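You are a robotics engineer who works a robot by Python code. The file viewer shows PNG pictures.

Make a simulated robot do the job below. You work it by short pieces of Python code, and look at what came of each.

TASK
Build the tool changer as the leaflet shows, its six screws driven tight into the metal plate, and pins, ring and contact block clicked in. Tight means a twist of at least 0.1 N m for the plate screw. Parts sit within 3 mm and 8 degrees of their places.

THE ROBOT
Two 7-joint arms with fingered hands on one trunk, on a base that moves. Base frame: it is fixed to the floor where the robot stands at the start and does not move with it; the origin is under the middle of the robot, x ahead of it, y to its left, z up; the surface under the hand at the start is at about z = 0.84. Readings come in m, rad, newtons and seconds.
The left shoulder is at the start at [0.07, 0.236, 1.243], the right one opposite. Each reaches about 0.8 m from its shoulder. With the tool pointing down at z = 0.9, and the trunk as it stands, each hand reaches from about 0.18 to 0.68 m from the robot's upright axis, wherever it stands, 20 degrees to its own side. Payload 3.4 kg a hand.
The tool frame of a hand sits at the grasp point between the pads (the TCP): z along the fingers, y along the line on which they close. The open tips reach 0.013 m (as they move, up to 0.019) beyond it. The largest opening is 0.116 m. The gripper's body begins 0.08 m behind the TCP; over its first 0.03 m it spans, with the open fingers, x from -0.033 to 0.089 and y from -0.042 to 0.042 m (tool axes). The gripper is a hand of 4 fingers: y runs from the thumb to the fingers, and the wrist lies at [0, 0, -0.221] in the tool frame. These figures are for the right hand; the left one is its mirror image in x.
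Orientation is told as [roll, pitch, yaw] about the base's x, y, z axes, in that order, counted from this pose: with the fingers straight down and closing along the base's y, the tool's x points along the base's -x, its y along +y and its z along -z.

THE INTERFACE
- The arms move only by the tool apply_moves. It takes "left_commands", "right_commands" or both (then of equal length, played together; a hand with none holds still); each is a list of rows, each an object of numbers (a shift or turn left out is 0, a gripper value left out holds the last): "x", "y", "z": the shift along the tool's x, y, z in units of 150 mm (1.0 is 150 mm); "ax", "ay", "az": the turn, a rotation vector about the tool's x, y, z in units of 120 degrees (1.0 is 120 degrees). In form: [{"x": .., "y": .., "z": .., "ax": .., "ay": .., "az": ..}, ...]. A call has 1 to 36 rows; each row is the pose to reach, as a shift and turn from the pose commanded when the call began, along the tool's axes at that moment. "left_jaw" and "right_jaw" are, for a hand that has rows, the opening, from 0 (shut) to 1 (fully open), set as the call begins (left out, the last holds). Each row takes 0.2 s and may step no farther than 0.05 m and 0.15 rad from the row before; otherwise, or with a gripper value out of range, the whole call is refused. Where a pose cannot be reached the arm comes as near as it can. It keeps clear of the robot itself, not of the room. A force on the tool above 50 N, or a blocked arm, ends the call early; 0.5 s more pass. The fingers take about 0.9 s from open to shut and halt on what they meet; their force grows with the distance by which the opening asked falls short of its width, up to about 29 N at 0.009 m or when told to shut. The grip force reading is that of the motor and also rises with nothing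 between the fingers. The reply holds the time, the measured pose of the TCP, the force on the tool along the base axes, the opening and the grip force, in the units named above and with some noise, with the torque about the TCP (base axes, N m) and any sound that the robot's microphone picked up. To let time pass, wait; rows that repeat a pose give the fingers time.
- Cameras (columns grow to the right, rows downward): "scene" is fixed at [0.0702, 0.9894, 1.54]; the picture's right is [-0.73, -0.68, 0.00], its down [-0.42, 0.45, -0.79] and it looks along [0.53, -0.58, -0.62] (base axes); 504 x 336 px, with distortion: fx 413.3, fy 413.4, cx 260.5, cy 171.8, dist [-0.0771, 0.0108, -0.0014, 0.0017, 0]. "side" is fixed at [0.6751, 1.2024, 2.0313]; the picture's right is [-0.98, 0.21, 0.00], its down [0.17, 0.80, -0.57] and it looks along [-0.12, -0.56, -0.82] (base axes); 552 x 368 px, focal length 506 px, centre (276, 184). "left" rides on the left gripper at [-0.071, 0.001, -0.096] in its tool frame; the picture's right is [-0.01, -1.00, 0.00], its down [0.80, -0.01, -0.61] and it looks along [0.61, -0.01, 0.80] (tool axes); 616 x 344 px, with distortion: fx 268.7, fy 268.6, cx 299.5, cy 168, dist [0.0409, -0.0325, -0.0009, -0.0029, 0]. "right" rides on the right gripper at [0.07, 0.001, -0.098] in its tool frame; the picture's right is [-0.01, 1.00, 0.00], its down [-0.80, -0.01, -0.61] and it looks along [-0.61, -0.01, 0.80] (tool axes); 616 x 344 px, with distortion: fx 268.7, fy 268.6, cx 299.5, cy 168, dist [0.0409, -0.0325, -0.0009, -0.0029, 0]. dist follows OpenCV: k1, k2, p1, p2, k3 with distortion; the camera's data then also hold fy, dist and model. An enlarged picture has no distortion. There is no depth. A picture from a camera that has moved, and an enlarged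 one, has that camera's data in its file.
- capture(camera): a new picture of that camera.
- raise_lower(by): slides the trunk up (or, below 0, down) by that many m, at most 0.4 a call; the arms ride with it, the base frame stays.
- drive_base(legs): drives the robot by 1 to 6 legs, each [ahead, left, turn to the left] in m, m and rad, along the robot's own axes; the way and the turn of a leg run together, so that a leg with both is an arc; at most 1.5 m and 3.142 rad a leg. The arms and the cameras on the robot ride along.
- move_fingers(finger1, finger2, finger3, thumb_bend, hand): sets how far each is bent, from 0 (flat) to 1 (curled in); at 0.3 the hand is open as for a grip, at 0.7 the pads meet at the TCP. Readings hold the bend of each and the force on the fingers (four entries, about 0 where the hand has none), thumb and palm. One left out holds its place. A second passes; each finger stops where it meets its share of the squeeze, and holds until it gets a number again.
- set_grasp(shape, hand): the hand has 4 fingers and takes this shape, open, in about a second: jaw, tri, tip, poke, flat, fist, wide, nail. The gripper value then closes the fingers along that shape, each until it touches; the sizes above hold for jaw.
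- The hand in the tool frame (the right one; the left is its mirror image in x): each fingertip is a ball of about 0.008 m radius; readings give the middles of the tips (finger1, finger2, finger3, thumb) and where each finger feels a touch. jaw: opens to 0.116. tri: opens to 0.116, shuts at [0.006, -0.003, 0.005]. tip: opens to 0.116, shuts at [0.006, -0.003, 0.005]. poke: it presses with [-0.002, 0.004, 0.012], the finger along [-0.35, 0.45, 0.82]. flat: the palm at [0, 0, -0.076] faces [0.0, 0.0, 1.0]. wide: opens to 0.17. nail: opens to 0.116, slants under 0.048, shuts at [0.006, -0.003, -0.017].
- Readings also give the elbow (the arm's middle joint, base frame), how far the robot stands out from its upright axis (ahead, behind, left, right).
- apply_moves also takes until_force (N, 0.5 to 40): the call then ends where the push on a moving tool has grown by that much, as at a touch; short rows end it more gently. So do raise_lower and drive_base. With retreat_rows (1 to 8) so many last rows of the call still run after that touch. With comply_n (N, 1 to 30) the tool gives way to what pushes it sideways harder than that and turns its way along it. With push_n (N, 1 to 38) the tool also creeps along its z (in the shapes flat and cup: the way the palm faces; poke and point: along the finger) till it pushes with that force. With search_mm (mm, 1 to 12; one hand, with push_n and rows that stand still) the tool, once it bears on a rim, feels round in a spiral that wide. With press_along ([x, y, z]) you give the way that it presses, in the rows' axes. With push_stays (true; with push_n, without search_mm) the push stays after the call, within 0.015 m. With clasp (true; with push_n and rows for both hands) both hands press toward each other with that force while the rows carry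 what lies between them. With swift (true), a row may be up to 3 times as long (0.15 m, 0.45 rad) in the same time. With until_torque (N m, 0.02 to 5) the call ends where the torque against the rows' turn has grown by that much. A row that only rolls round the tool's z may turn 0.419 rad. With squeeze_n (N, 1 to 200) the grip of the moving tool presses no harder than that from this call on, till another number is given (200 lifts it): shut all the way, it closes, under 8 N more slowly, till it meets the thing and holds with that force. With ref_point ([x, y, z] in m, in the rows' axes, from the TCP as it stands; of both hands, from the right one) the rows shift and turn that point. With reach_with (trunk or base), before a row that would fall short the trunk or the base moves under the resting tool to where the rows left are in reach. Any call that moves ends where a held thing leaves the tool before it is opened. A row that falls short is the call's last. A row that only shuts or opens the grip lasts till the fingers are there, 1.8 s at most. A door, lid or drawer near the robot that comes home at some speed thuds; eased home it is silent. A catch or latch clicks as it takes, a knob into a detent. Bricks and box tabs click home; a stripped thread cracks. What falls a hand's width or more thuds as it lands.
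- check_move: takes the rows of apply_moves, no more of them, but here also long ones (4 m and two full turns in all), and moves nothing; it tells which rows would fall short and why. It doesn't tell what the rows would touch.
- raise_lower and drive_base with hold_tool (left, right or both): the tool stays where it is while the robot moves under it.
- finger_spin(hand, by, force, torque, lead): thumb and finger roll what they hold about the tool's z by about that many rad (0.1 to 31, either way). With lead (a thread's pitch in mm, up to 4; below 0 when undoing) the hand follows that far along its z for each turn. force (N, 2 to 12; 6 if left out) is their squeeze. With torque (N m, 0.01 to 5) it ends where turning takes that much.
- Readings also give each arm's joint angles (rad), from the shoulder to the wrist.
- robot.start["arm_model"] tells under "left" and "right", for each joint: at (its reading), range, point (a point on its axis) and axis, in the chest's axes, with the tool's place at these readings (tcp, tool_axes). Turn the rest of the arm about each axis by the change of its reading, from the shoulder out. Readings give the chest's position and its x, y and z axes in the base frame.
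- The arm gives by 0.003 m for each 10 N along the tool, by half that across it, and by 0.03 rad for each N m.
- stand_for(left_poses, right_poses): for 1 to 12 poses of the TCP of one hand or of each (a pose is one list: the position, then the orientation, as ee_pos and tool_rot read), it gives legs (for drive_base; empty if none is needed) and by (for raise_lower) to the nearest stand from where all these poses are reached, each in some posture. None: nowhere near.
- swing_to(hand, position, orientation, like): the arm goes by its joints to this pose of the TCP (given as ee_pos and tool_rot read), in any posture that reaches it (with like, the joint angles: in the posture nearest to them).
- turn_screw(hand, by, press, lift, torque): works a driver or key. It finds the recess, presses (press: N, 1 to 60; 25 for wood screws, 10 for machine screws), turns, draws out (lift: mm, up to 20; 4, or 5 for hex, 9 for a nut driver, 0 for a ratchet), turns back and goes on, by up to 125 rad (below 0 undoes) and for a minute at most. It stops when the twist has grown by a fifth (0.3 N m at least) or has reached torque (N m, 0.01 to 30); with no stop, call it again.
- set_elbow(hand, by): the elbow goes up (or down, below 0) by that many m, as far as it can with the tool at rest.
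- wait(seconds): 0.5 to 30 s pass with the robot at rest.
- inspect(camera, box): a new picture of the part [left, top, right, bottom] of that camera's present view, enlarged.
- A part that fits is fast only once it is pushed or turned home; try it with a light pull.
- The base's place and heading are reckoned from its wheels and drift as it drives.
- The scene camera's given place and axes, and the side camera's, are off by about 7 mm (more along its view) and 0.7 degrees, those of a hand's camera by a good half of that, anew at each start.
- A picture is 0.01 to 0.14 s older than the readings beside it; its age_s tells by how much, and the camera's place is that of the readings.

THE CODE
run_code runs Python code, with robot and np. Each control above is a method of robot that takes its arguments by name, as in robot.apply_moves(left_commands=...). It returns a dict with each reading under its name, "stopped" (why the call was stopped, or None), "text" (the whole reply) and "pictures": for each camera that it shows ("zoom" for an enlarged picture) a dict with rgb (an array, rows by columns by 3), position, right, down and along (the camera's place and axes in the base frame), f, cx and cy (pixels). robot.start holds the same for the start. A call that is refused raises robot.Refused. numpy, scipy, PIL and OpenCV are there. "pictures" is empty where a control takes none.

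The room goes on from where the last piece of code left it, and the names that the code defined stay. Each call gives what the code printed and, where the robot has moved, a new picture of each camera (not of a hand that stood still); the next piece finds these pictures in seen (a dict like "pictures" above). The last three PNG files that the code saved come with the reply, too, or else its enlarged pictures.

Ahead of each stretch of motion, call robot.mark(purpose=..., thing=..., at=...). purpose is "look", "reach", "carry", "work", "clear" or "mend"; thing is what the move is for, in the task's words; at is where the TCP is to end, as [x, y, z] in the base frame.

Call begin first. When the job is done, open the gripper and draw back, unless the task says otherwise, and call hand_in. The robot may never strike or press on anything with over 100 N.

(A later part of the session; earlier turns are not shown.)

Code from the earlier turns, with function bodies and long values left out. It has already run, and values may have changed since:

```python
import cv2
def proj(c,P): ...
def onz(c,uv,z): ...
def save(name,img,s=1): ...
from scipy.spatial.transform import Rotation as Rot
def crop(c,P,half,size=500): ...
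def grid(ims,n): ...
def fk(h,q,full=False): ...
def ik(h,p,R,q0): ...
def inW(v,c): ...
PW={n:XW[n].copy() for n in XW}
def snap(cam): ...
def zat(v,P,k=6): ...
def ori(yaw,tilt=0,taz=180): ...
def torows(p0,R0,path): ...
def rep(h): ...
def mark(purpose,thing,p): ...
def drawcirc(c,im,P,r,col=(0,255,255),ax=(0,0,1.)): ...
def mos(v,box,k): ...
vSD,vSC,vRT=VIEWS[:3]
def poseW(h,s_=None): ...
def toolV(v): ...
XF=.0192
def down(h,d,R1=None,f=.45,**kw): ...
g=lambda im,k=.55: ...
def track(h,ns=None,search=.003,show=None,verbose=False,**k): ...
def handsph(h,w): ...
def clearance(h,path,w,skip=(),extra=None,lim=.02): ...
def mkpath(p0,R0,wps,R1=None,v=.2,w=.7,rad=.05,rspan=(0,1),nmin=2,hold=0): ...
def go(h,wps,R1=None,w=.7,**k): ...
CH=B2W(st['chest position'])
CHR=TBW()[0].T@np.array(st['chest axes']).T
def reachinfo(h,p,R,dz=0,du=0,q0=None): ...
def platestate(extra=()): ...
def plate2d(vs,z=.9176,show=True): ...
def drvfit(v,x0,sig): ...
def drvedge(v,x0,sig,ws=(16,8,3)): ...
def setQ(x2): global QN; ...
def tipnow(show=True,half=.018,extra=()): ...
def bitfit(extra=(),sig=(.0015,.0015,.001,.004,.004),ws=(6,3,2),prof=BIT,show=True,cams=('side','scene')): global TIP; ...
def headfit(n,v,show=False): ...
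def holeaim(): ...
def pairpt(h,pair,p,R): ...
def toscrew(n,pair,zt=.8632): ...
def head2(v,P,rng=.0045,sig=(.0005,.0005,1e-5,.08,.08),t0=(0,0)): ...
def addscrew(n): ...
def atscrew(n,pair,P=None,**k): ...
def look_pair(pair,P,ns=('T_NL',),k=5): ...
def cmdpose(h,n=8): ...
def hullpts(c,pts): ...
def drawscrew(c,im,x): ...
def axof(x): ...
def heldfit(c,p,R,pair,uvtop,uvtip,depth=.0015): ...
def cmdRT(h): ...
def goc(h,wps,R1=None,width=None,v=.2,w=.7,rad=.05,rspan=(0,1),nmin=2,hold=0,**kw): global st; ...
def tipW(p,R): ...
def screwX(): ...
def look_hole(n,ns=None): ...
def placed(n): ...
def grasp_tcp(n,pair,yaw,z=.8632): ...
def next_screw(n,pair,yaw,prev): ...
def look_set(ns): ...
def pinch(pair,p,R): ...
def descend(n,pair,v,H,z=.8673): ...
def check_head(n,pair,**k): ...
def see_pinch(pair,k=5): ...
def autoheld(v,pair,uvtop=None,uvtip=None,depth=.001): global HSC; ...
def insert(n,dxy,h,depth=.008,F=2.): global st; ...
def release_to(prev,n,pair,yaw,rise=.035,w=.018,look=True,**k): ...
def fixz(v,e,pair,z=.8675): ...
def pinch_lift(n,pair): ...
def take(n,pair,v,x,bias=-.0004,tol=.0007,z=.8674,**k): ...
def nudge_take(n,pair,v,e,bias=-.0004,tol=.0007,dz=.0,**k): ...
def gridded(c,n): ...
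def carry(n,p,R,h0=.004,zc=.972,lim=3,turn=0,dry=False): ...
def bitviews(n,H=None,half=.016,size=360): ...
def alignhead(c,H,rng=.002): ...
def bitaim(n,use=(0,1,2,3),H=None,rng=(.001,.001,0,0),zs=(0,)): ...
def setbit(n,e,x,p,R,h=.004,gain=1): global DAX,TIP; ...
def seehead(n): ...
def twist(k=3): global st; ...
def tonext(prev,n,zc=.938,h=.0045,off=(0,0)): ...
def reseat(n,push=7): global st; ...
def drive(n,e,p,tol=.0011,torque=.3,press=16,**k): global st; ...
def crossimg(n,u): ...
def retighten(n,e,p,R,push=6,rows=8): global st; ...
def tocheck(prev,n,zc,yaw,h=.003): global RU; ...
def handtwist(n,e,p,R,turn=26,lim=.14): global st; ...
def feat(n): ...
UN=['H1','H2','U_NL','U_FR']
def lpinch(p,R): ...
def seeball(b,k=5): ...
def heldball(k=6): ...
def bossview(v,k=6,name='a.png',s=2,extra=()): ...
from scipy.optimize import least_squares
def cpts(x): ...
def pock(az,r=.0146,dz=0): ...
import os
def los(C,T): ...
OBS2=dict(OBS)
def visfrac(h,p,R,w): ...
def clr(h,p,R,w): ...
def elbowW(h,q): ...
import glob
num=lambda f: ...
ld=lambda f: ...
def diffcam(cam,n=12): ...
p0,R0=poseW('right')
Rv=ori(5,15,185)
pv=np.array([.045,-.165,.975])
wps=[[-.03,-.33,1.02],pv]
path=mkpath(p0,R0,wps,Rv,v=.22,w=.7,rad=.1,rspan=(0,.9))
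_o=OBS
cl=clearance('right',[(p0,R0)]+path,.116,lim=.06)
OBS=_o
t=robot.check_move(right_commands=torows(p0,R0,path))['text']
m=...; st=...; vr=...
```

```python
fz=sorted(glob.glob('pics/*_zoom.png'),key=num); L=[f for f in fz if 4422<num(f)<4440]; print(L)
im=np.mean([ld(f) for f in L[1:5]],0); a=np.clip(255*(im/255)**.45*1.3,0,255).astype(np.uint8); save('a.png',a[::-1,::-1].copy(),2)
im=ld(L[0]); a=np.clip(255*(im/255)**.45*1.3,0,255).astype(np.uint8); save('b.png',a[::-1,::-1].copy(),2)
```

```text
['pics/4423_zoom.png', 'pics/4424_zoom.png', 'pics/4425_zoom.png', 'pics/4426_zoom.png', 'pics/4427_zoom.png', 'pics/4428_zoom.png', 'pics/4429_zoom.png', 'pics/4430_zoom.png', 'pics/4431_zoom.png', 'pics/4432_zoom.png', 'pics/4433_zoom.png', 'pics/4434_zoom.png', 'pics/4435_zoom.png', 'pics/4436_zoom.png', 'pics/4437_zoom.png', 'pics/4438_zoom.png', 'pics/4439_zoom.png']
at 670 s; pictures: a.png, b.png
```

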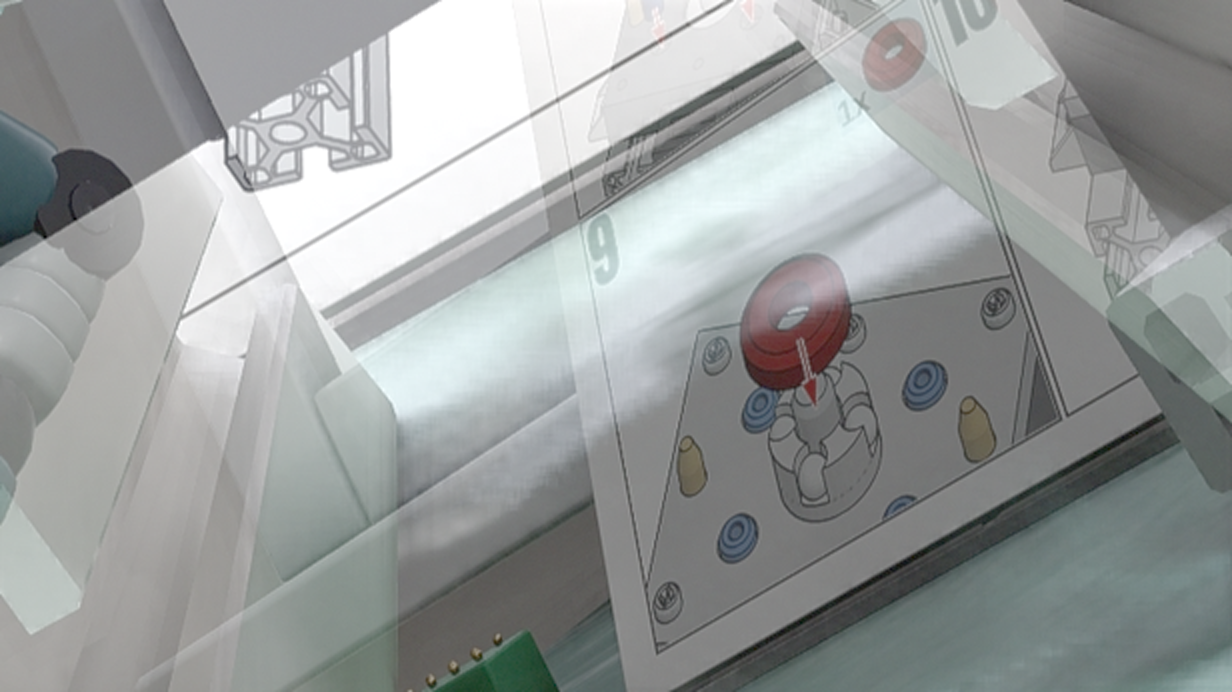

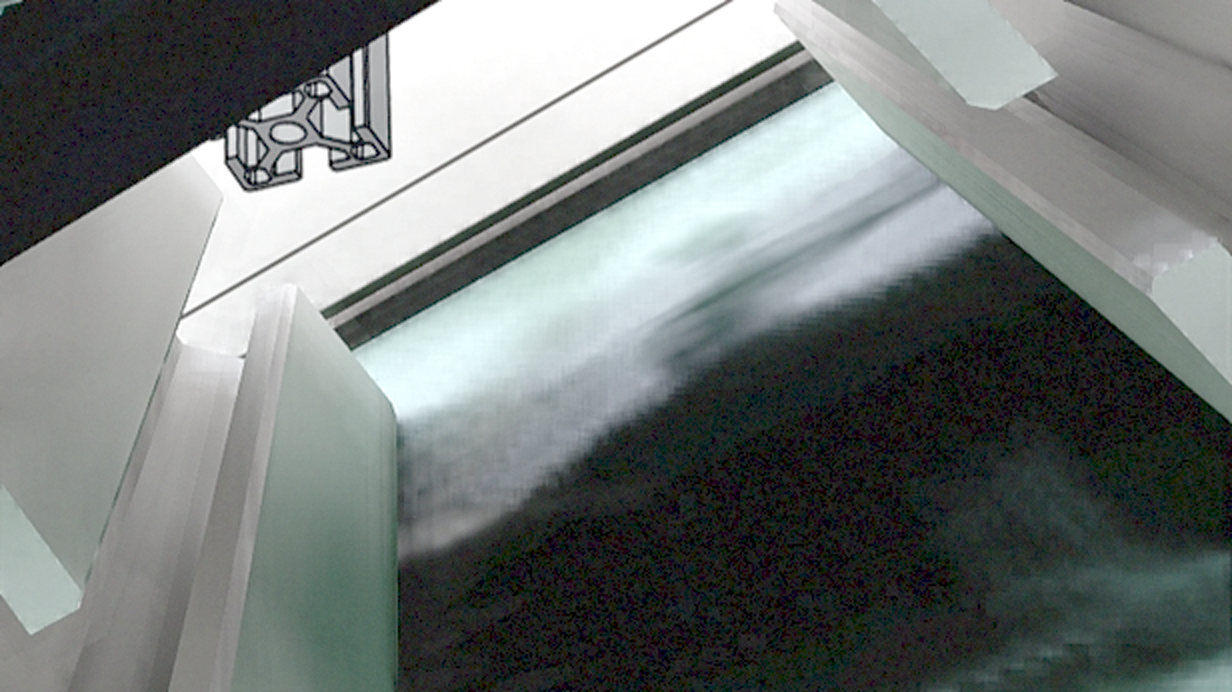

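```python
out=[]
for cam in('side','scene'):
    A=ld(f'pics/4129_{cam}.png') if os.path.exists(f'pics/4129_{cam}.png') else None
    print([f for f in glob.glob(f'pics/*_{cam}.png') if 4100<num(f)<4400])
    B_=ld(f'pics/4197_{cam}.png'); D=(A-B_).mean(2); D=cv2.GaussianBlur(D,(0,0),.8)-cv2.medianBlur(D,5)
    save('a.png' if cam=='side' else 'b.png',np.clip(128+D*15,0,255).astype(np.uint8),2.5)
print([os.path.basename(f) for f in sorted(glob.glob('pics/*.png'),key=num) if 4095<num(f)<4140])
```

```text
['pics/4103_side.png', 'pics/4197_side.png', 'pics/4380_side.png', 'pics/4129_side.png']
['pics/4380_scene.png', 'pics/4197_scene.png', 'pics/4103_scene.png', 'pics/4129_scene.png']
['4096_left.png', '4097_left.png', '4098_left.png', '4100_left.png', '4101_left.png', '4102_zoom.png', '4103_side.png', '4103_left.png', '4103_right.png', '4103_scene.png', '4104_right.png', '4105_zoom.png', '4106_zoom.png', '4107_zoom.png', '4108_zoom.png', '4109_zoom.png', '4110_zoom.png', '4111_left.png', '4112_left.png', '4114_left.png', '4116_left.png', '4117_left.png', '4118_zoom.png', '4119_zoom.png', '4120_zoom.png', '4121_zoom.png', '4122_right.png', '4123_right.png', '4124_zoom.png', '4125_zoom.png', '4126_zoom.png', '4127_zoom.png', '4128_zoom.png', '4129_left.png', '4129_side.png', '4129_right.png', '4129_scene.png', '4130_zoom.png', '4131_zoom.png', '4132_zoom.png', '4133_zoom.png', '4134_zoom.png', '4135_zoom.png', '4136_zoom.png', '4137_zoom.png', '4138_zoom.png', '4139_zoom.png']
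at 670 s; pictures: a.png, b.png
```

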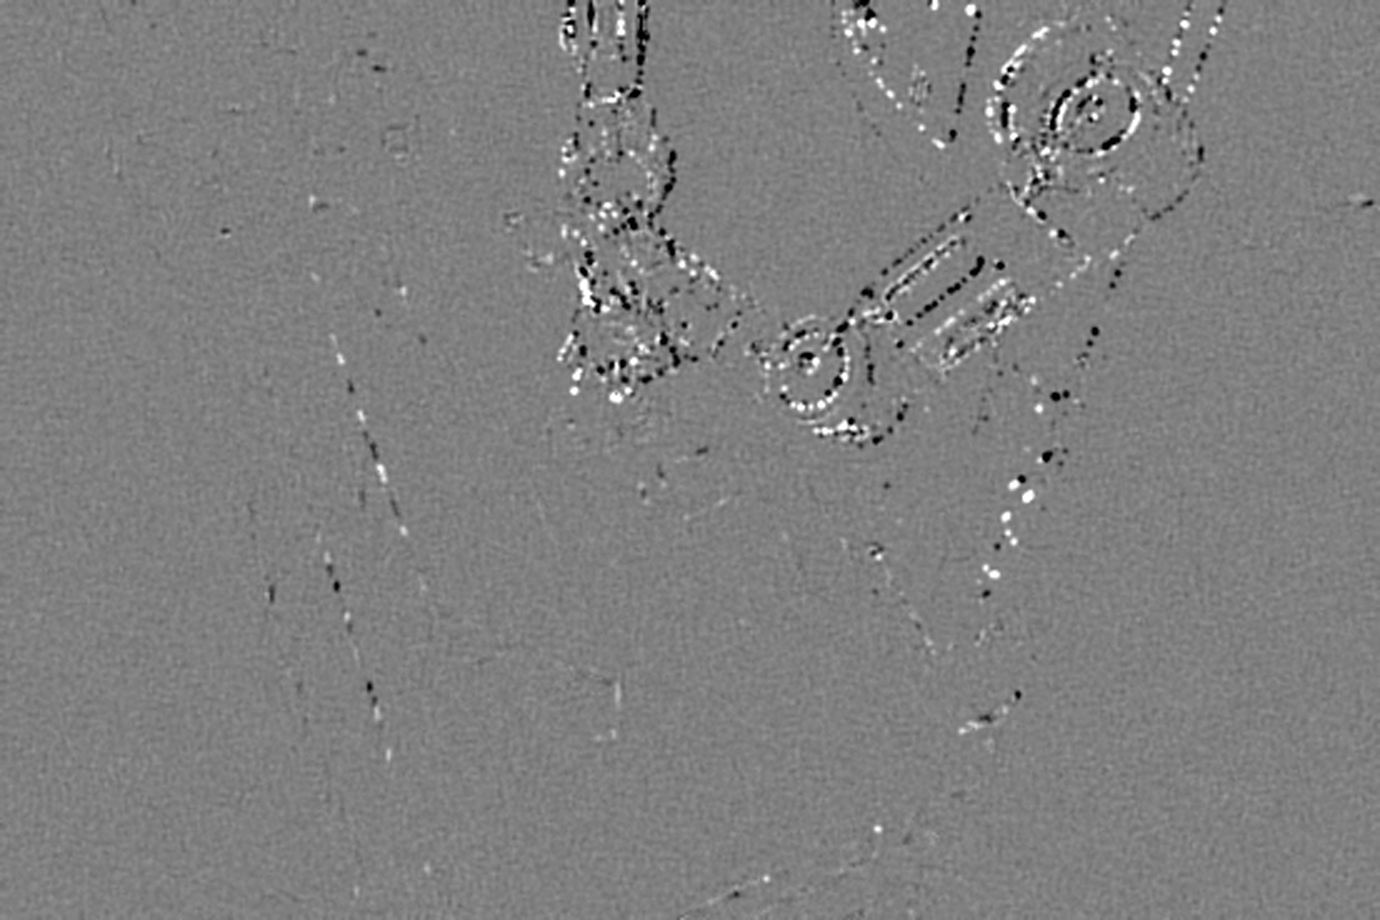

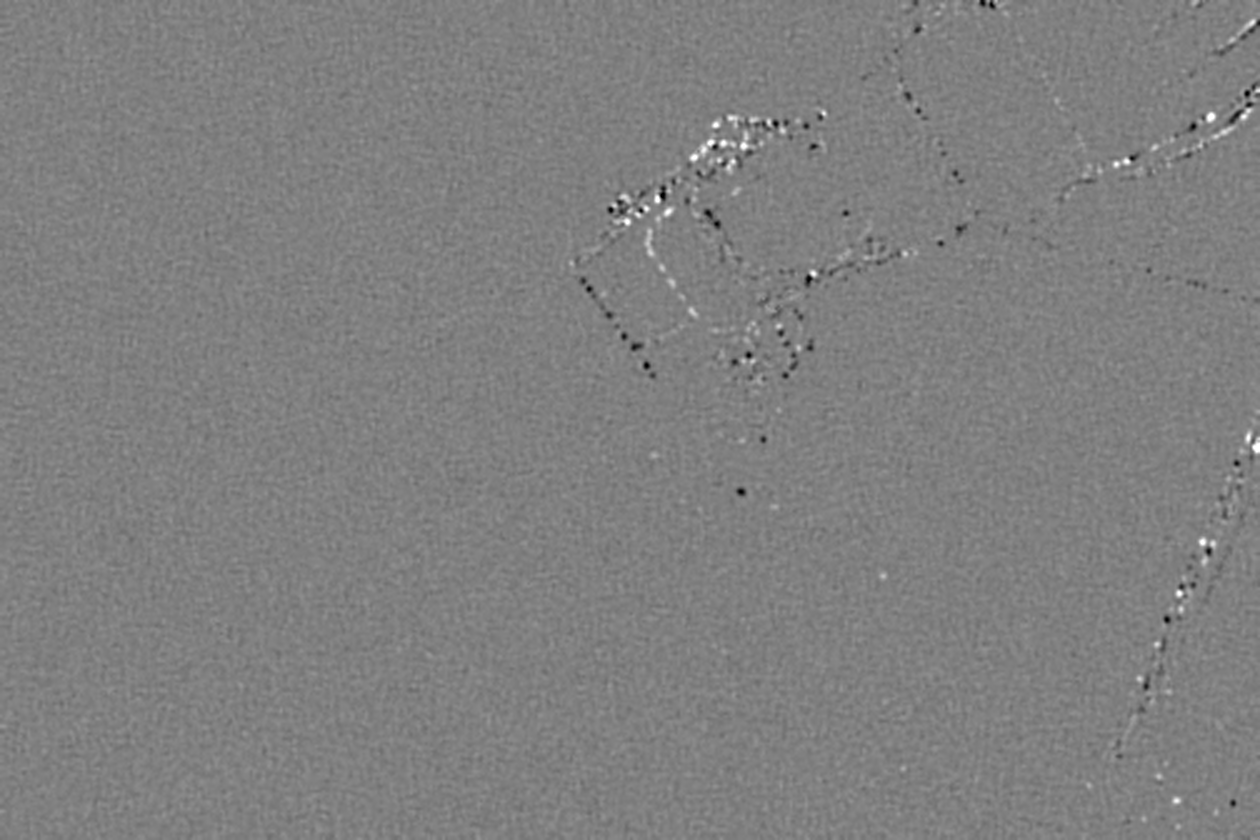

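```python
ims=[]
for n in(4098,4103,4111,4112,4114,4116):
    a=ld(f'pics/{n}_left.png')[140:290,240:370]; a=np.clip(255*(a/255)**.55,0,255).astype(np.uint8); a=cv2.resize(a,None,fx=4,fy=4,interpolation=cv2.INTER_CUBIC); cv2.putText(a,str(n),(5,20),0,.7,(255,255,0),2); ims.append(a)
save('a.png',grid(ims,3))
```

```text
at 670 s; pictures: a.png
```

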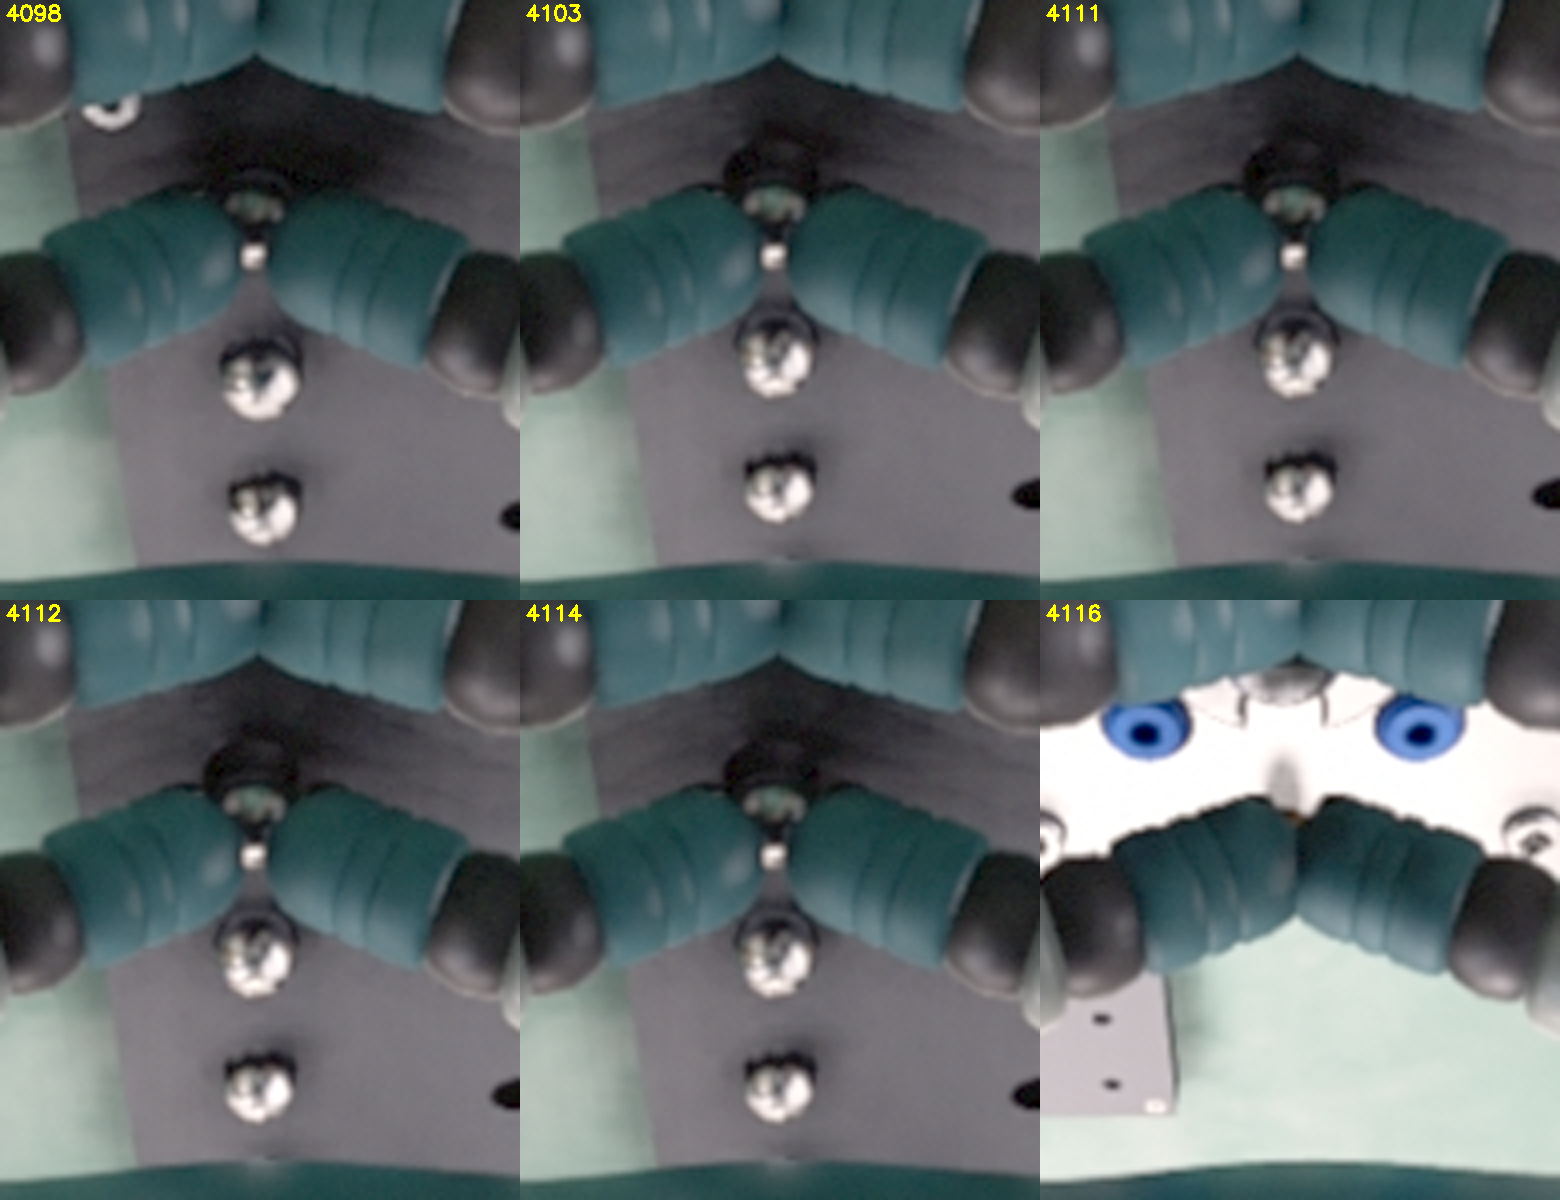

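```python
PT=np.array([XF+.0002,0,-.0172])   # middle of the far pads in the tool frame (nail shape)
def nailsph(h,w):
    S=[]; yt=w/2+.008
    for x_ in(XF,-XF):
        for s_ in(1,-1):
            K=[(yt,-.0172,.0082),(yt+.019,-.0265,.009),(.052+(yt-.008)*.55,-.040,.0115),(.031,-.08,.012)]
            for a,b in zip(K[:-1],K[1:]):
                for t in np.linspace(0,1,5): q=np.array(a)*(1-t)+np.array(b)*t; S.append((x_,s_*q[0],q[1],q[2]))
    S=np.array(S)
    return np.vstack([S,handsph(h,w)[52:]])
def clear2(h,path,w,skip=(),lim=.015):
    global handsph
    _h=handsph; S=nailsph(h,w); handsph=lambda h,w:S
    try: return clearance(h,path,w,skip,lim=lim)
    finally: handsph=_h
def armpts(h,path):
    q=np.array(st[h+'_joint angles']); out=[]
    for p,R in path:
        q,e=ik(h,CHR.T@(p-CH),CHR.T@R,q); P=fk(h,q,True)[2]@CHR.T+CH; out.append((q,e,P[3],P[5]))
    return out
for az,pit in((90,62),(105,62),(120,62)):
  for nm,P in(('ball3',PW['ball3']+[0,0,.004]),('-v',pock(270,dz=.009)),('+v',pock(90,dz=.009))):
    R=ori(az-180,pit,az); p=P-R@PT
    q0=np.array([.3,.9,-1.3,1.8,-1.5,.3,-1.9]); q,e,mg=reachinfo('left',p,R,q0=q0); Pj=fk('left',q,True)[2]@CHR.T+CH
    print(az,nm,round(e,2),round(mg.min(),2),np.round(q,2),'elbow',np.round(Pj[3],2),'wrist',np.round(Pj[5],2))
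    if az==90: clear2('left',[(p,R),(p,R)],.012)
# check finger model against the picture
vl=snap('left'); p,R=toolV(vl); c=inW(vl,vl['c']); im=cv2.resize(g(c['rgb'],.6),None,fx=2,fy=2)
for s_ in nailsph('left',.0223)[:60]:
    P=p+R@s_[:3]; q=proj(c,P)*2; r=2*c['f']*s_[3]/((P-c['position'])@c['along']); cv2.circle(im,(int(q[0]),int(q[1])),int(r),(0,255,255),1)
save('a.png',im)
```

```text
90 ball3 2.67 0.02 [-0.44  0.64 -0.06  2.05 -1.57  1.25 -2.98] elbow [-0.37  0.46  1.04] wrist [-0.08  0.37  0.99]
  clearance {'table': (6.3, 0.0, -17), 'utray': (-1.4, 0.0, -17), 'balls': (-1.1, 0.0, -17)}
90 -v 0.0 0.6 [ 0.74  0.63 -1.27  1.91 -1.65  0.6  -2.28] elbow [-0.13  0.43  1.08] wrist [0.   0.16 1.06]
  clearance {'rod': (3.7, 0.0, -17), 'boss': (1.5, 0.0, -17)}
90 +v 0.0 0.56 [ 0.7   0.72 -1.22  1.95 -1.56  0.62 -2.37] elbow [-0.15  0.45  1.08] wrist [0.   0.19 1.06]
  clearance {'rod': (3.1, 0.0, -17), 'boss': (1.5, 0.0, -17)}
105 ball3 0.0 0.02 [ 1.15  1.35 -2.22  2.09 -2.84 -0.33 -1.21] elbow [-0.23  0.55  1.2 ] wrist [-0.13  0.38  0.97]
105 -v 0.0 0.46 [ 0.51  0.61 -1.13  2.05 -2.26  0.61 -1.75] elbow [-0.17  0.43  1.05] wrist [-0.04  0.15  1.06]
105 +v 0.0 0.42 [ 0.52  0.72 -1.13  2.1  -2.16  0.56 -1.81] elbow [-0.18  0.45  1.06] wrist [-0.04  0.18  1.06]
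120 ball3 0.0 0.33 [ 0.31  1.41 -1.44  2.19 -2.09 -0.22 -1.97] elbow [-0.27  0.56  1.18] wrist [-0.17  0.36  0.97]
120 -v 0.0 0.1 [ 0.19  0.46 -0.94  2.14 -2.76  0.77 -1.51] elbow [-0.23  0.39  1.  ] wrist [-0.08  0.13  1.06]
120 +v 0.0 0.18 [ 0.16  0.56 -0.89  2.2  -2.68  0.73 -1.53] elbow [-0.24  0.42  1.01] wrist [-0.08  0.16  1.06]
at 670 s; pictures: a.png
```

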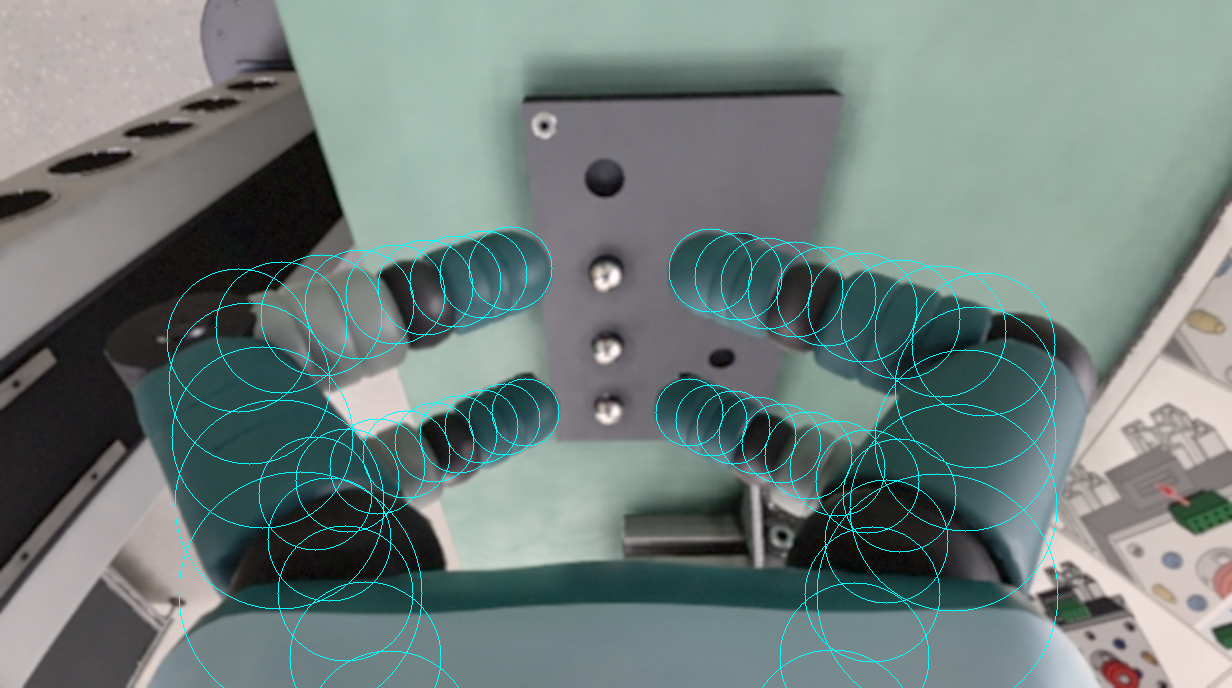

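```python
def ease(n,ta=.2,tb=.3):
    t=np.linspace(0,1,1001); vel=np.minimum(1,np.minimum(t/ta,(1-t)/tb)); u=np.cumsum(vel); u=(u-u[0])/(u[-1]-u[0]); return np.interp(np.arange(1,n+1)/n,t,u)
def bez(P,s):
    P=[np.array(x,float) for x in P]
    while len(P)>1: P=[a*(1-s)+b*s for a,b in zip(P[:-1],P[1:])]
    return P[0]
def steps(p0,R0,path):
    Q=[(p0,R0)]+path; return max(np.linalg.norm(a[0]-b[0]) for a,b in zip(Q[:-1],Q[1:])),max(Rot.from_matrix(a[1]@b[1].T).magnitude() for a,b in zip(Q[:-1],Q[1:]))
AZ=115; PIT=62; RP=ori(AZ-180,PIT,AZ)
p0,R0=poseW('left'); A0=p0+R0@PT; A1=PW['ball3']+[0,0,.028]; dR=R0@ori(88).T
n=27; pathL=[]
for s in ease(n,.12,.18):
    R=ori(88+(AZ-180-88)*s,PIT*np.clip((s-.15)/.85,0,1),AZ); R=Rot.from_rotvec(Rot.from_matrix(dR).as_rotvec()*(1-s)).as_matrix()@R
    pathL.append((bez([A0,A1+[0,0,.05],A1],s)-R@PT,R))
print(steps(p0,R0,pathL)); clear2('left',[(p0,R0)]+pathL,.022,lim=.03)
pr,Rr=poseW('right'); RV=ori(78,8,258); PV=np.array([-.075,-.175,1.03]); pR=mkpath(pr,Rr,[PV],RV,v=.15,w=.6); clearance('right',[(pr,Rr)]+pR,.116,lim=.04); pR+=[pR[-1]]*(n-len(pR))
rl,rr=torows(p0,R0,pathL),torows(pr,Rr,pR); t=robot.check_move(left_commands=rl,right_commands=rr)['text']; print(t)
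if t.startswith('every'):
    mark('reach','steel ball 2',pathL[-1][0])
    st=robot.apply_moves(left_commands=rl,right_commands=rr,left_jaw=.018/.116); rep('left'); rep('right')
    v,p,R=track('left',UN,show='o.png'); print(np.round((PW['ball3']-(p+R@PT))*1000,1))
    c=zat(v,PW['ball3'],3); save('a.png',g(c['rgb'],.6),1.5)
```

```text
(np.float64(0.0033513098776210095), 0.12918909432256334)
  clearance {'utray': (22.6, 1.0, -17), 'balls': (16.4, 1.0, -17)}
  clearance {}
every row is in reach
left fingertips at the last pose, as now bent (base frame): [[0.47, 0.528, 0.912], [0.458, 0.543, 0.879], [0.428, 0.519, 0.879], [0.439, 0.505, 0.912]]
right fingertips at the last pose, as now bent (base frame): [[0.466, 0.134, 1.022], [0.466, 0.171, 1.029], [0.598, 0.172, 1.028], [0.598, 0.134, 1.023]]
left t 675.2 W [-71.2 191.7 887.9] rpy [  0.26 -61.79 -65.49] F [ 0.7 -0.2  1.6] T [0.02 0.01 0.04] w 0.0178 ff [0.1, 0.0, 0.0, 0.0, 0.0, 0.0] stop None
   tips [[-19.3, 16.3, -17.3], [18.9, 16.8, -16.5], [18.9, -17.3, -16.4], [-18.8, -18.1, -17.5]] q [0.243, 1.011, -1.443, 1.595, -2.768, -0.396, -1.431] elbow [-0.25  0.51  1.24] chest z 1.4059
   > left joints allow a turn about the tool's z of: [1.571, -4.887]
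   > right joints allow a turn about the tool's z of: [5.934, -1.047]
   > stops so far: 1, the hardest at 62 N
right t 675.2 W [ -76.6 -176.3 1028.7] rpy [-0.24 -7.74 77.76] F [1.1 0.6 0.3] T [ 0.   -0.03  0.  ] w 0.1158 ff [0.0, 0.0, 0.0, 0.0, 0.0, 0.0] stop None
   tips [[18.7, 65.7, 4.7], [-18.9, 65.8, 4.2], [-18.9, -66.1, 4.1], [18.9, -66.1, 4.5]] q [0.171, 1.3, -0.749, 2.365, 1.019, -1.265, -1.977] elbow [-0.27 -0.44  1.32] chest z 1.4059
   > left joints allow a turn about the tool's z of: [1.571, -4.887]
   > right joints allow a turn about the tool's z of: [5.934, -1.047]
   > stops so far: 1, the hardest at 62 N
  seen left 1 [-71.84 191.4  887.81] [  0.23 -61.79 -65.49] d [-0.6 -0.4 -0.1 -0.1  0.2 -0.4]
[ -0.1   2.8 -27.7]
at 675 s; pictures: scene, right, left, side, o.png, a.png
```

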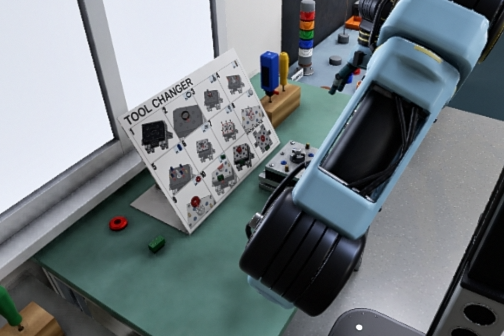

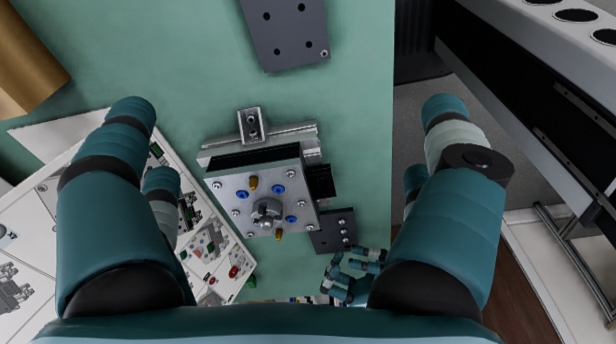

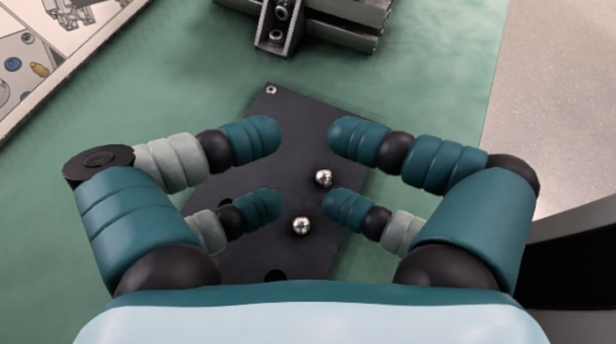

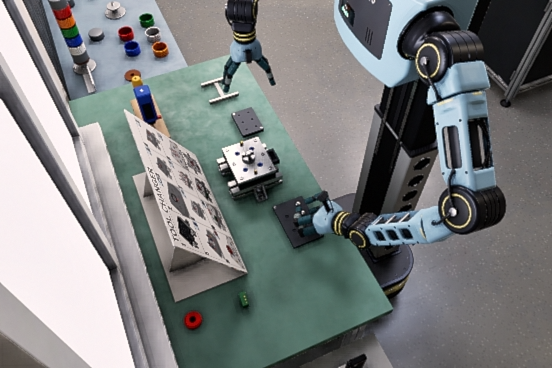

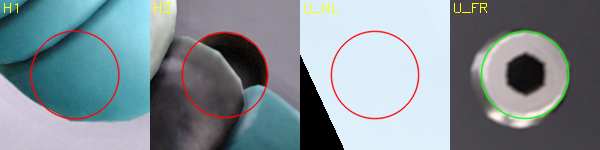

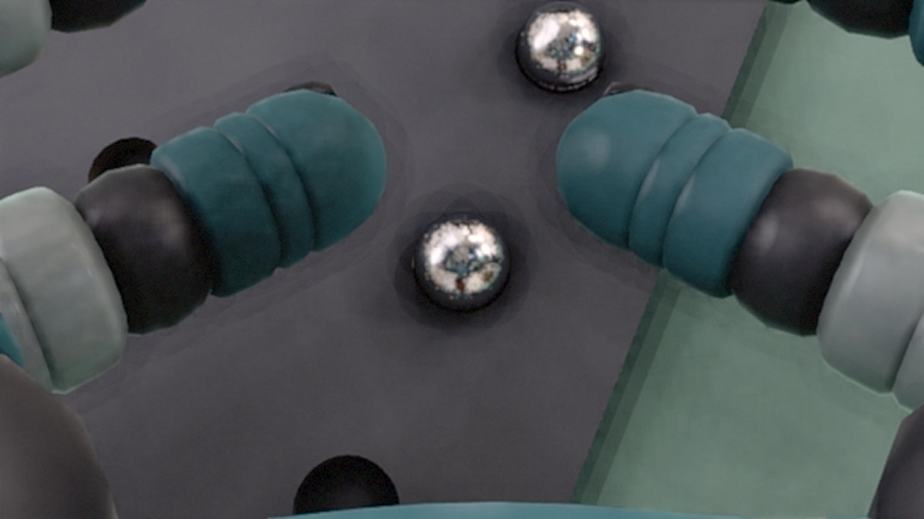

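```python
from scipy.ndimage import map_coordinates
def fitsph(c,P,r,angs=(0,360),w=12,chan=None,sign=0,n=72):
    """sub-pixel circle fit of a sphere's outline near P; returns the centre's pixel, radius, edge points"""
    C=c['position']; a=P-C; D=np.linalg.norm(a); a/=D; e1=c['right']-a*(c['right']@a); e1/=np.linalg.norm(e1); e2=np.cross(a,e1)
    px=D/c['f']*(a@c['along']); im=c['rgb'].astype(np.float32); im=cv2.GaussianBlur(im,(0,0),1.0)
    F=np.log(im.mean(2)+6) if chan is None else chan(im)
    th=np.radians(np.linspace(angs[0],angs[1],n,endpoint=False)); x=np.zeros(3)
    for ww in(w,w/2,w/3):
        rr=r+x[2]+np.arange(-ww,ww+.01,.5)*px; E=[]
        for t in th:
            Q=np.c_[x[0]+rr*np.cos(t),x[1]+rr*np.sin(t)]; q=proj(c,P+Q[:,:1]*e1+Q[:,1:]*e2); s=map_coordinates(F,[q[:,1],q[:,0]],order=1,mode='nearest'); d=np.gradient(s)
            d=abs(d) if sign==0 else d*sign; E.append(Q[d.argmax()])
        E=np.array(E); x=least_squares(lambda y:np.r_[(np.hypot(E[:,0]-y[0],E[:,1]-y[1])-r-y[2])/px,y[2]/px*3],x,loss='cauchy',f_scale=1.,x_scale=px).x
    res=abs(np.hypot(E[:,0]-x[0],E[:,1]-x[1])-r-x[2])/px
    return P+x[0]*e1+x[1]*e2,r+x[2],(res<1.5).mean(),P+E[:,:1]*e1+E[:,1:]*e2
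teal=lambda im:((im[...,1]+im[...,2])/2-im[...,0])/(im.mean(2)+15)
def drawsph(c,im,P,r,col):
    C=c['position']; a=P-C; a/=np.linalg.norm(a); drawcirc(c,im,P,r,col,a)
def seepinch(B,names=UN,k=5,name='a.png',ballang=(0,360),held=False):
    v,p,R=track('left',names); T=np.array(st['left_fingertips'])[[1,2]]; pads=[p+R@np.array([PT[0],t[1],PT[2]]) for t in T]; mid=(pads[0]+pads[1])/2
    if held: B=mid-np.array([0,0,.004])
    c=zat(v,(B+mid)/2,k); im=g(c['rgb'],.6); out=[]
    for Pp in pads:
        a0=0 if proj(c,Pp)[0]<proj(c,mid)[0] else 180
        f=fitsph(c,Pp,.008,(a0-65,a0+65),14,teal,-1,40); out.append(f[0]); drawsph(c,im,f[0],f[1],(0,255,255))
    fb=fitsph(c,B,.006,ballang,14,None,0); drawsph(c,im,fb[0],fb[1],(255,255,0))
    Bf=onz(c,proj(c,fb[0]),B[2]); m=(out[0]+out[1])/2; e=Bf-m; yv=R[:,1]; fw=np.cross(yv,[0,0,1.]); fw*=np.sign(fw@R[:,2])
    print('  pads tool',np.round(R.T@(m-p)*1000,2),'gap',round(np.linalg.norm(out[0]-out[1])*1000,2),'ball r %.2f inl %.2f'%(fb[1]*1000,fb[2]),'ball-pads W',np.round(e*1000,2),'fwd %.2f y %.2f'%(e@fw*1000,e@yv*1000),'ball-PW',np.round((Bf-B)*1000,2))
    save(name,im,1.5); return v,p,R,e
v,p,R,e=seepinch(PW['ball3'],k=4)
```

```text
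seen left 1 [-71.78 191.41 887.83] [  0.23 -61.79 -65.48] d [-0.5 -0.4 -0.1 -0.1  0.2 -0.4]
  pads tool [ 18.88   0.24 -16.62] gap 33.65 ball r 4.76 inl 0.75 ball-pads W [ -0.78   2.88 -27.87] fwd -2.95 y 0.44 ball-PW [-0.12 -0.49  0.  ]
at 675 s; pictures: a.png
```

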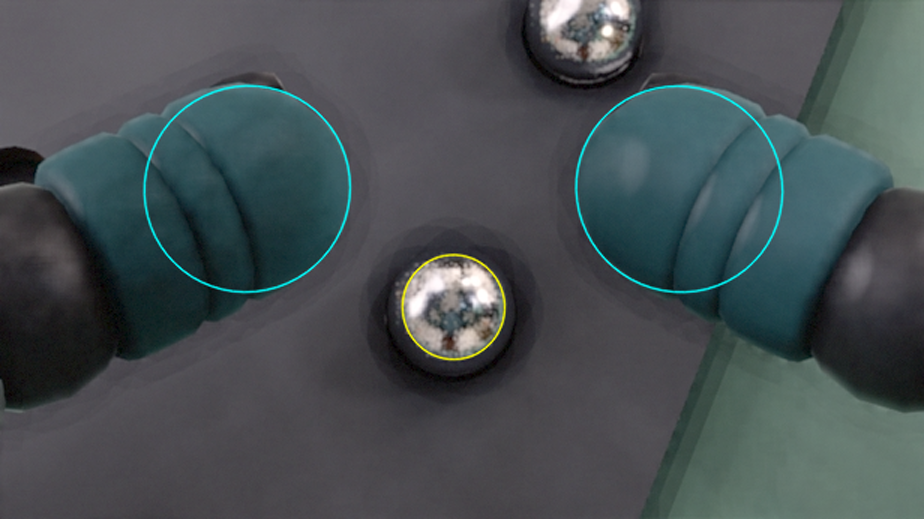

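```python
def seepinch(B,names=UN,k=5,name='a.png',ballang=(0,360),held=False,sg=1,w=8):
    v,p,R=track('left',names); T=np.array(st['left_fingertips'])[[1,2]]; pads=[p+R@np.array([PT[0],t[1],PT[2]]) for t in T]; mid=(pads[0]+pads[1])/2
    if held: B=mid-np.array([0,0,.004])
    c=zat(v,(B+mid)/2,k); im=g(c['rgb'],.6); out=[]
    for Pp in pads:
        a0=0 if proj(c,Pp)[0]<proj(c,mid)[0] else 180
        f=fitsph(c,Pp,.008,(a0-65,a0+65),14,teal,-1,40); out.append(f[0]); drawsph(c,im,f[0],f[1],(0,255,255))
    fb=fitsph(c,B,.006,ballang,w,None,sg); drawsph(c,im,fb[0],fb[1],(255,255,0))
    Bf=onz(c,proj(c,fb[0]),B[2]); m=(out[0]+out[1])/2; e=Bf-m; yv=R[:,1]; fw=np.cross(yv,[0,0,1.]); fw*=np.sign(fw@R[:,2])
    print('  pads tool',np.round(R.T@(m-p)*1000,2),'z %.1f'%(m[2]*1000),'gap',round(np.linalg.norm(out[0]-out[1])*1000,2),'ball r %.2f inl %.2f'%(fb[1]*1000,fb[2]),'ball-pads W',np.round(e*1000,2),'fwd %.2f y %.2f'%(e@fw*1000,e@yv*1000),'ball-PW',np.round((Bf-B)*1000,2))
    save(name,im,1.5); return v,p,R,e
v,p,R,e=seepinch(PW['ball3'],k=4,name='b.png')
d=np.r_[e[:2],e[2]+.0065]; mark('reach','steel ball 2',p+d)
down('left',d,v=.06)
v,p,R,e=seepinch(PW['ball3'])
```

```text
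seen left 1 [-71.73 191.43 887.85] [  0.23 -61.79 -65.48] d [-0.4 -0.3 -0.1 -0.1  0.2 -0.3]
  pads tool [ 18.89   0.23 -16.63] z 879.1 gap 33.66 ball r 6.69 inl 0.56 ball-pads W [ -0.56   3.05 -27.87] fwd -3.00 y 0.72 ball-PW [ 0.13 -0.29  0.  ]
left t 676.4 W [-72.9 194.6 866.6] rpy [  0.12 -61.93 -65.52] F [0.1 0.5 2.2] T [0.04 0.03 0.03] w 0.0178 ff [0.0, 0.4, 1.3, 0.0, 0.0, 0.0] stop None
   tips [[-19.3, 16.3, -17.3], [18.9, 16.8, -16.5], [18.9, -17.3, -16.4], [-18.8, -18.1, -17.5]] q [0.337, 0.946, -1.595, 1.471, -2.632, -0.48, -1.525] elbow [-0.24  0.5   1.23] chest z 1.4068
   > left_touch: [-, [0.0228, 0.0149, -0.0091], [0.0233, -0.0135, -0.0082], -]
   > left joints allow a turn about the tool's z of: [1.571, -4.887]
   > stops so far: 1, the hardest at 62 N
  seen left 2 [-72.84 194.8  865.75] [  0.1  -61.91 -65.45] d [-0.   0.2 -0.9  0.2  0.3  0.9]
  pads tool [ 19.     0.22 -16.7 ] z 856.9 gap 33.23 ball r 6.66 inl 0.50 ball-pads W [ 0.27 -0.37 -5.65] fwd 0.44 y 0.08 ball-PW [-0.19 -0.26  0.  ]
at 676 s; pictures: scene, left, side, b.png, a.png
```

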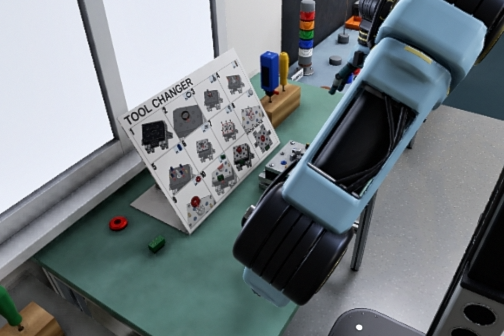

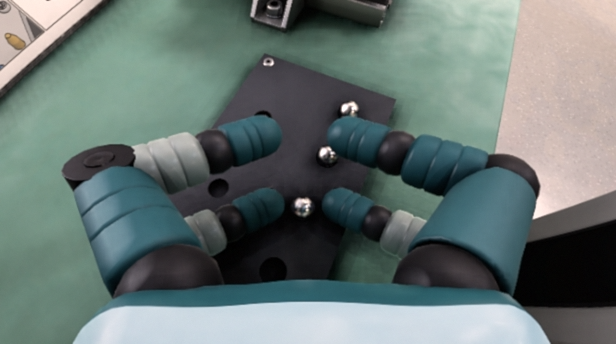

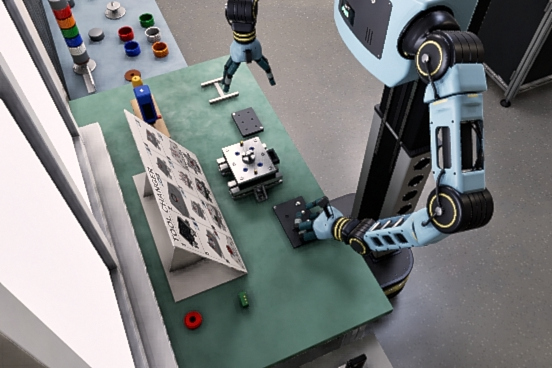

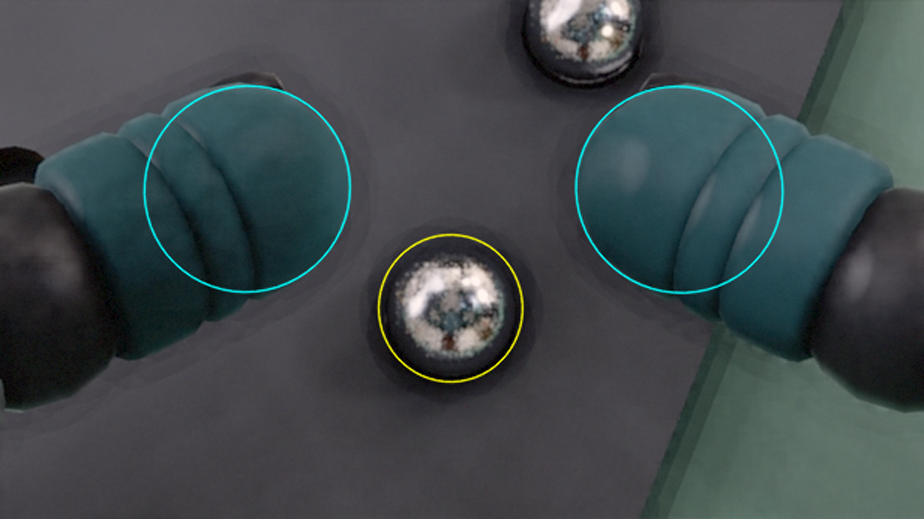

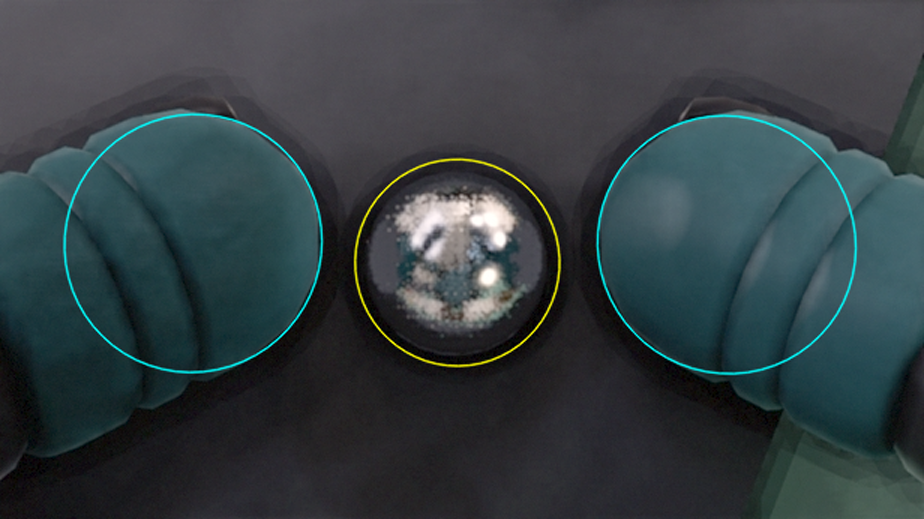

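```python
PT=np.array([.0190,.0002,-.0167])
p,R=poseW('left'); A=p+R@PT; R1=Rot.from_rotvec(np.radians(6)*np.array([-np.sin(np.radians(AZ)),np.cos(np.radians(AZ)),0])).as_matrix()@R
tgt=A+[0,0,-.003]-R1@PT; clear2('left',[(tgt,R1)]*2,.018)
mark('reach','steel ball 2',tgt)
go('left',[tgt],R1,v=.02,w=.25,nmin=3,hold=2)
v,p,R,e=seepinch(PW['ball3'])
vr=snap('right'); c=zat(vr,PW['ball3']+[0,.02,.01],6); cc=crop(c,PW['ball3']+[0,.02,.01],.06,800); save('b.png',g(cc['rgb'],.6))
```

```text
clearance {'table': (5.7, 0.0, -17), 'utray': (-2.0, 0.0, -17), 'balls': (0.3, 0.0, -17)}
left t 678.4 W [-73.5 196.7 868. ] rpy [  0.14 -67.62 -65.44] F [-1.4  2.6  8.9] T [0.17 0.07 0.03] w 0.0179 ff [0.1, 4.0, 5.5, 0.0, 0.0, 0.0] stop None
   tips [[-19.3, 16.3, -17.3], [18.6, 15.6, -17.4], [19.0, -16.7, -18.2], [-18.8, -18.1, -17.5]] q [0.384, 0.901, -1.693, 1.367, -2.56, -0.661, -1.559] elbow [-0.23  0.49  1.22] chest z 1.4071
   > left_mean force: [-1.82, 1.37, 7.16]
   > left_touch: [-, [0.0232, 0.014, -0.0093], [0.0233, -0.0154, -0.0089], -]
   > right_mean force: [-0.09, -0.01, 0.11]
   > left joints allow a turn about the tool's z of: [1.571, -4.887]
   > stops so far: 1, the hardest at 62 N
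  seen left 2 [-72.81 195.91 867.75] [  0.15 -67.61 -65.39] d [ 0.8 -0.6 -0.3  0.2  0.2  0.9]
  pads tool [ 19.02  -0.03 -16.78] z 856.6 gap 33.22 ball r 6.34 inl 0.61 ball-pads W [ 0.17 -1.02 -5.34] fwd 1.00 y -0.28 ball-PW [-0.12 -0.72  0.  ]
at 678 s; pictures: scene, left, side, a.png, b.png
```

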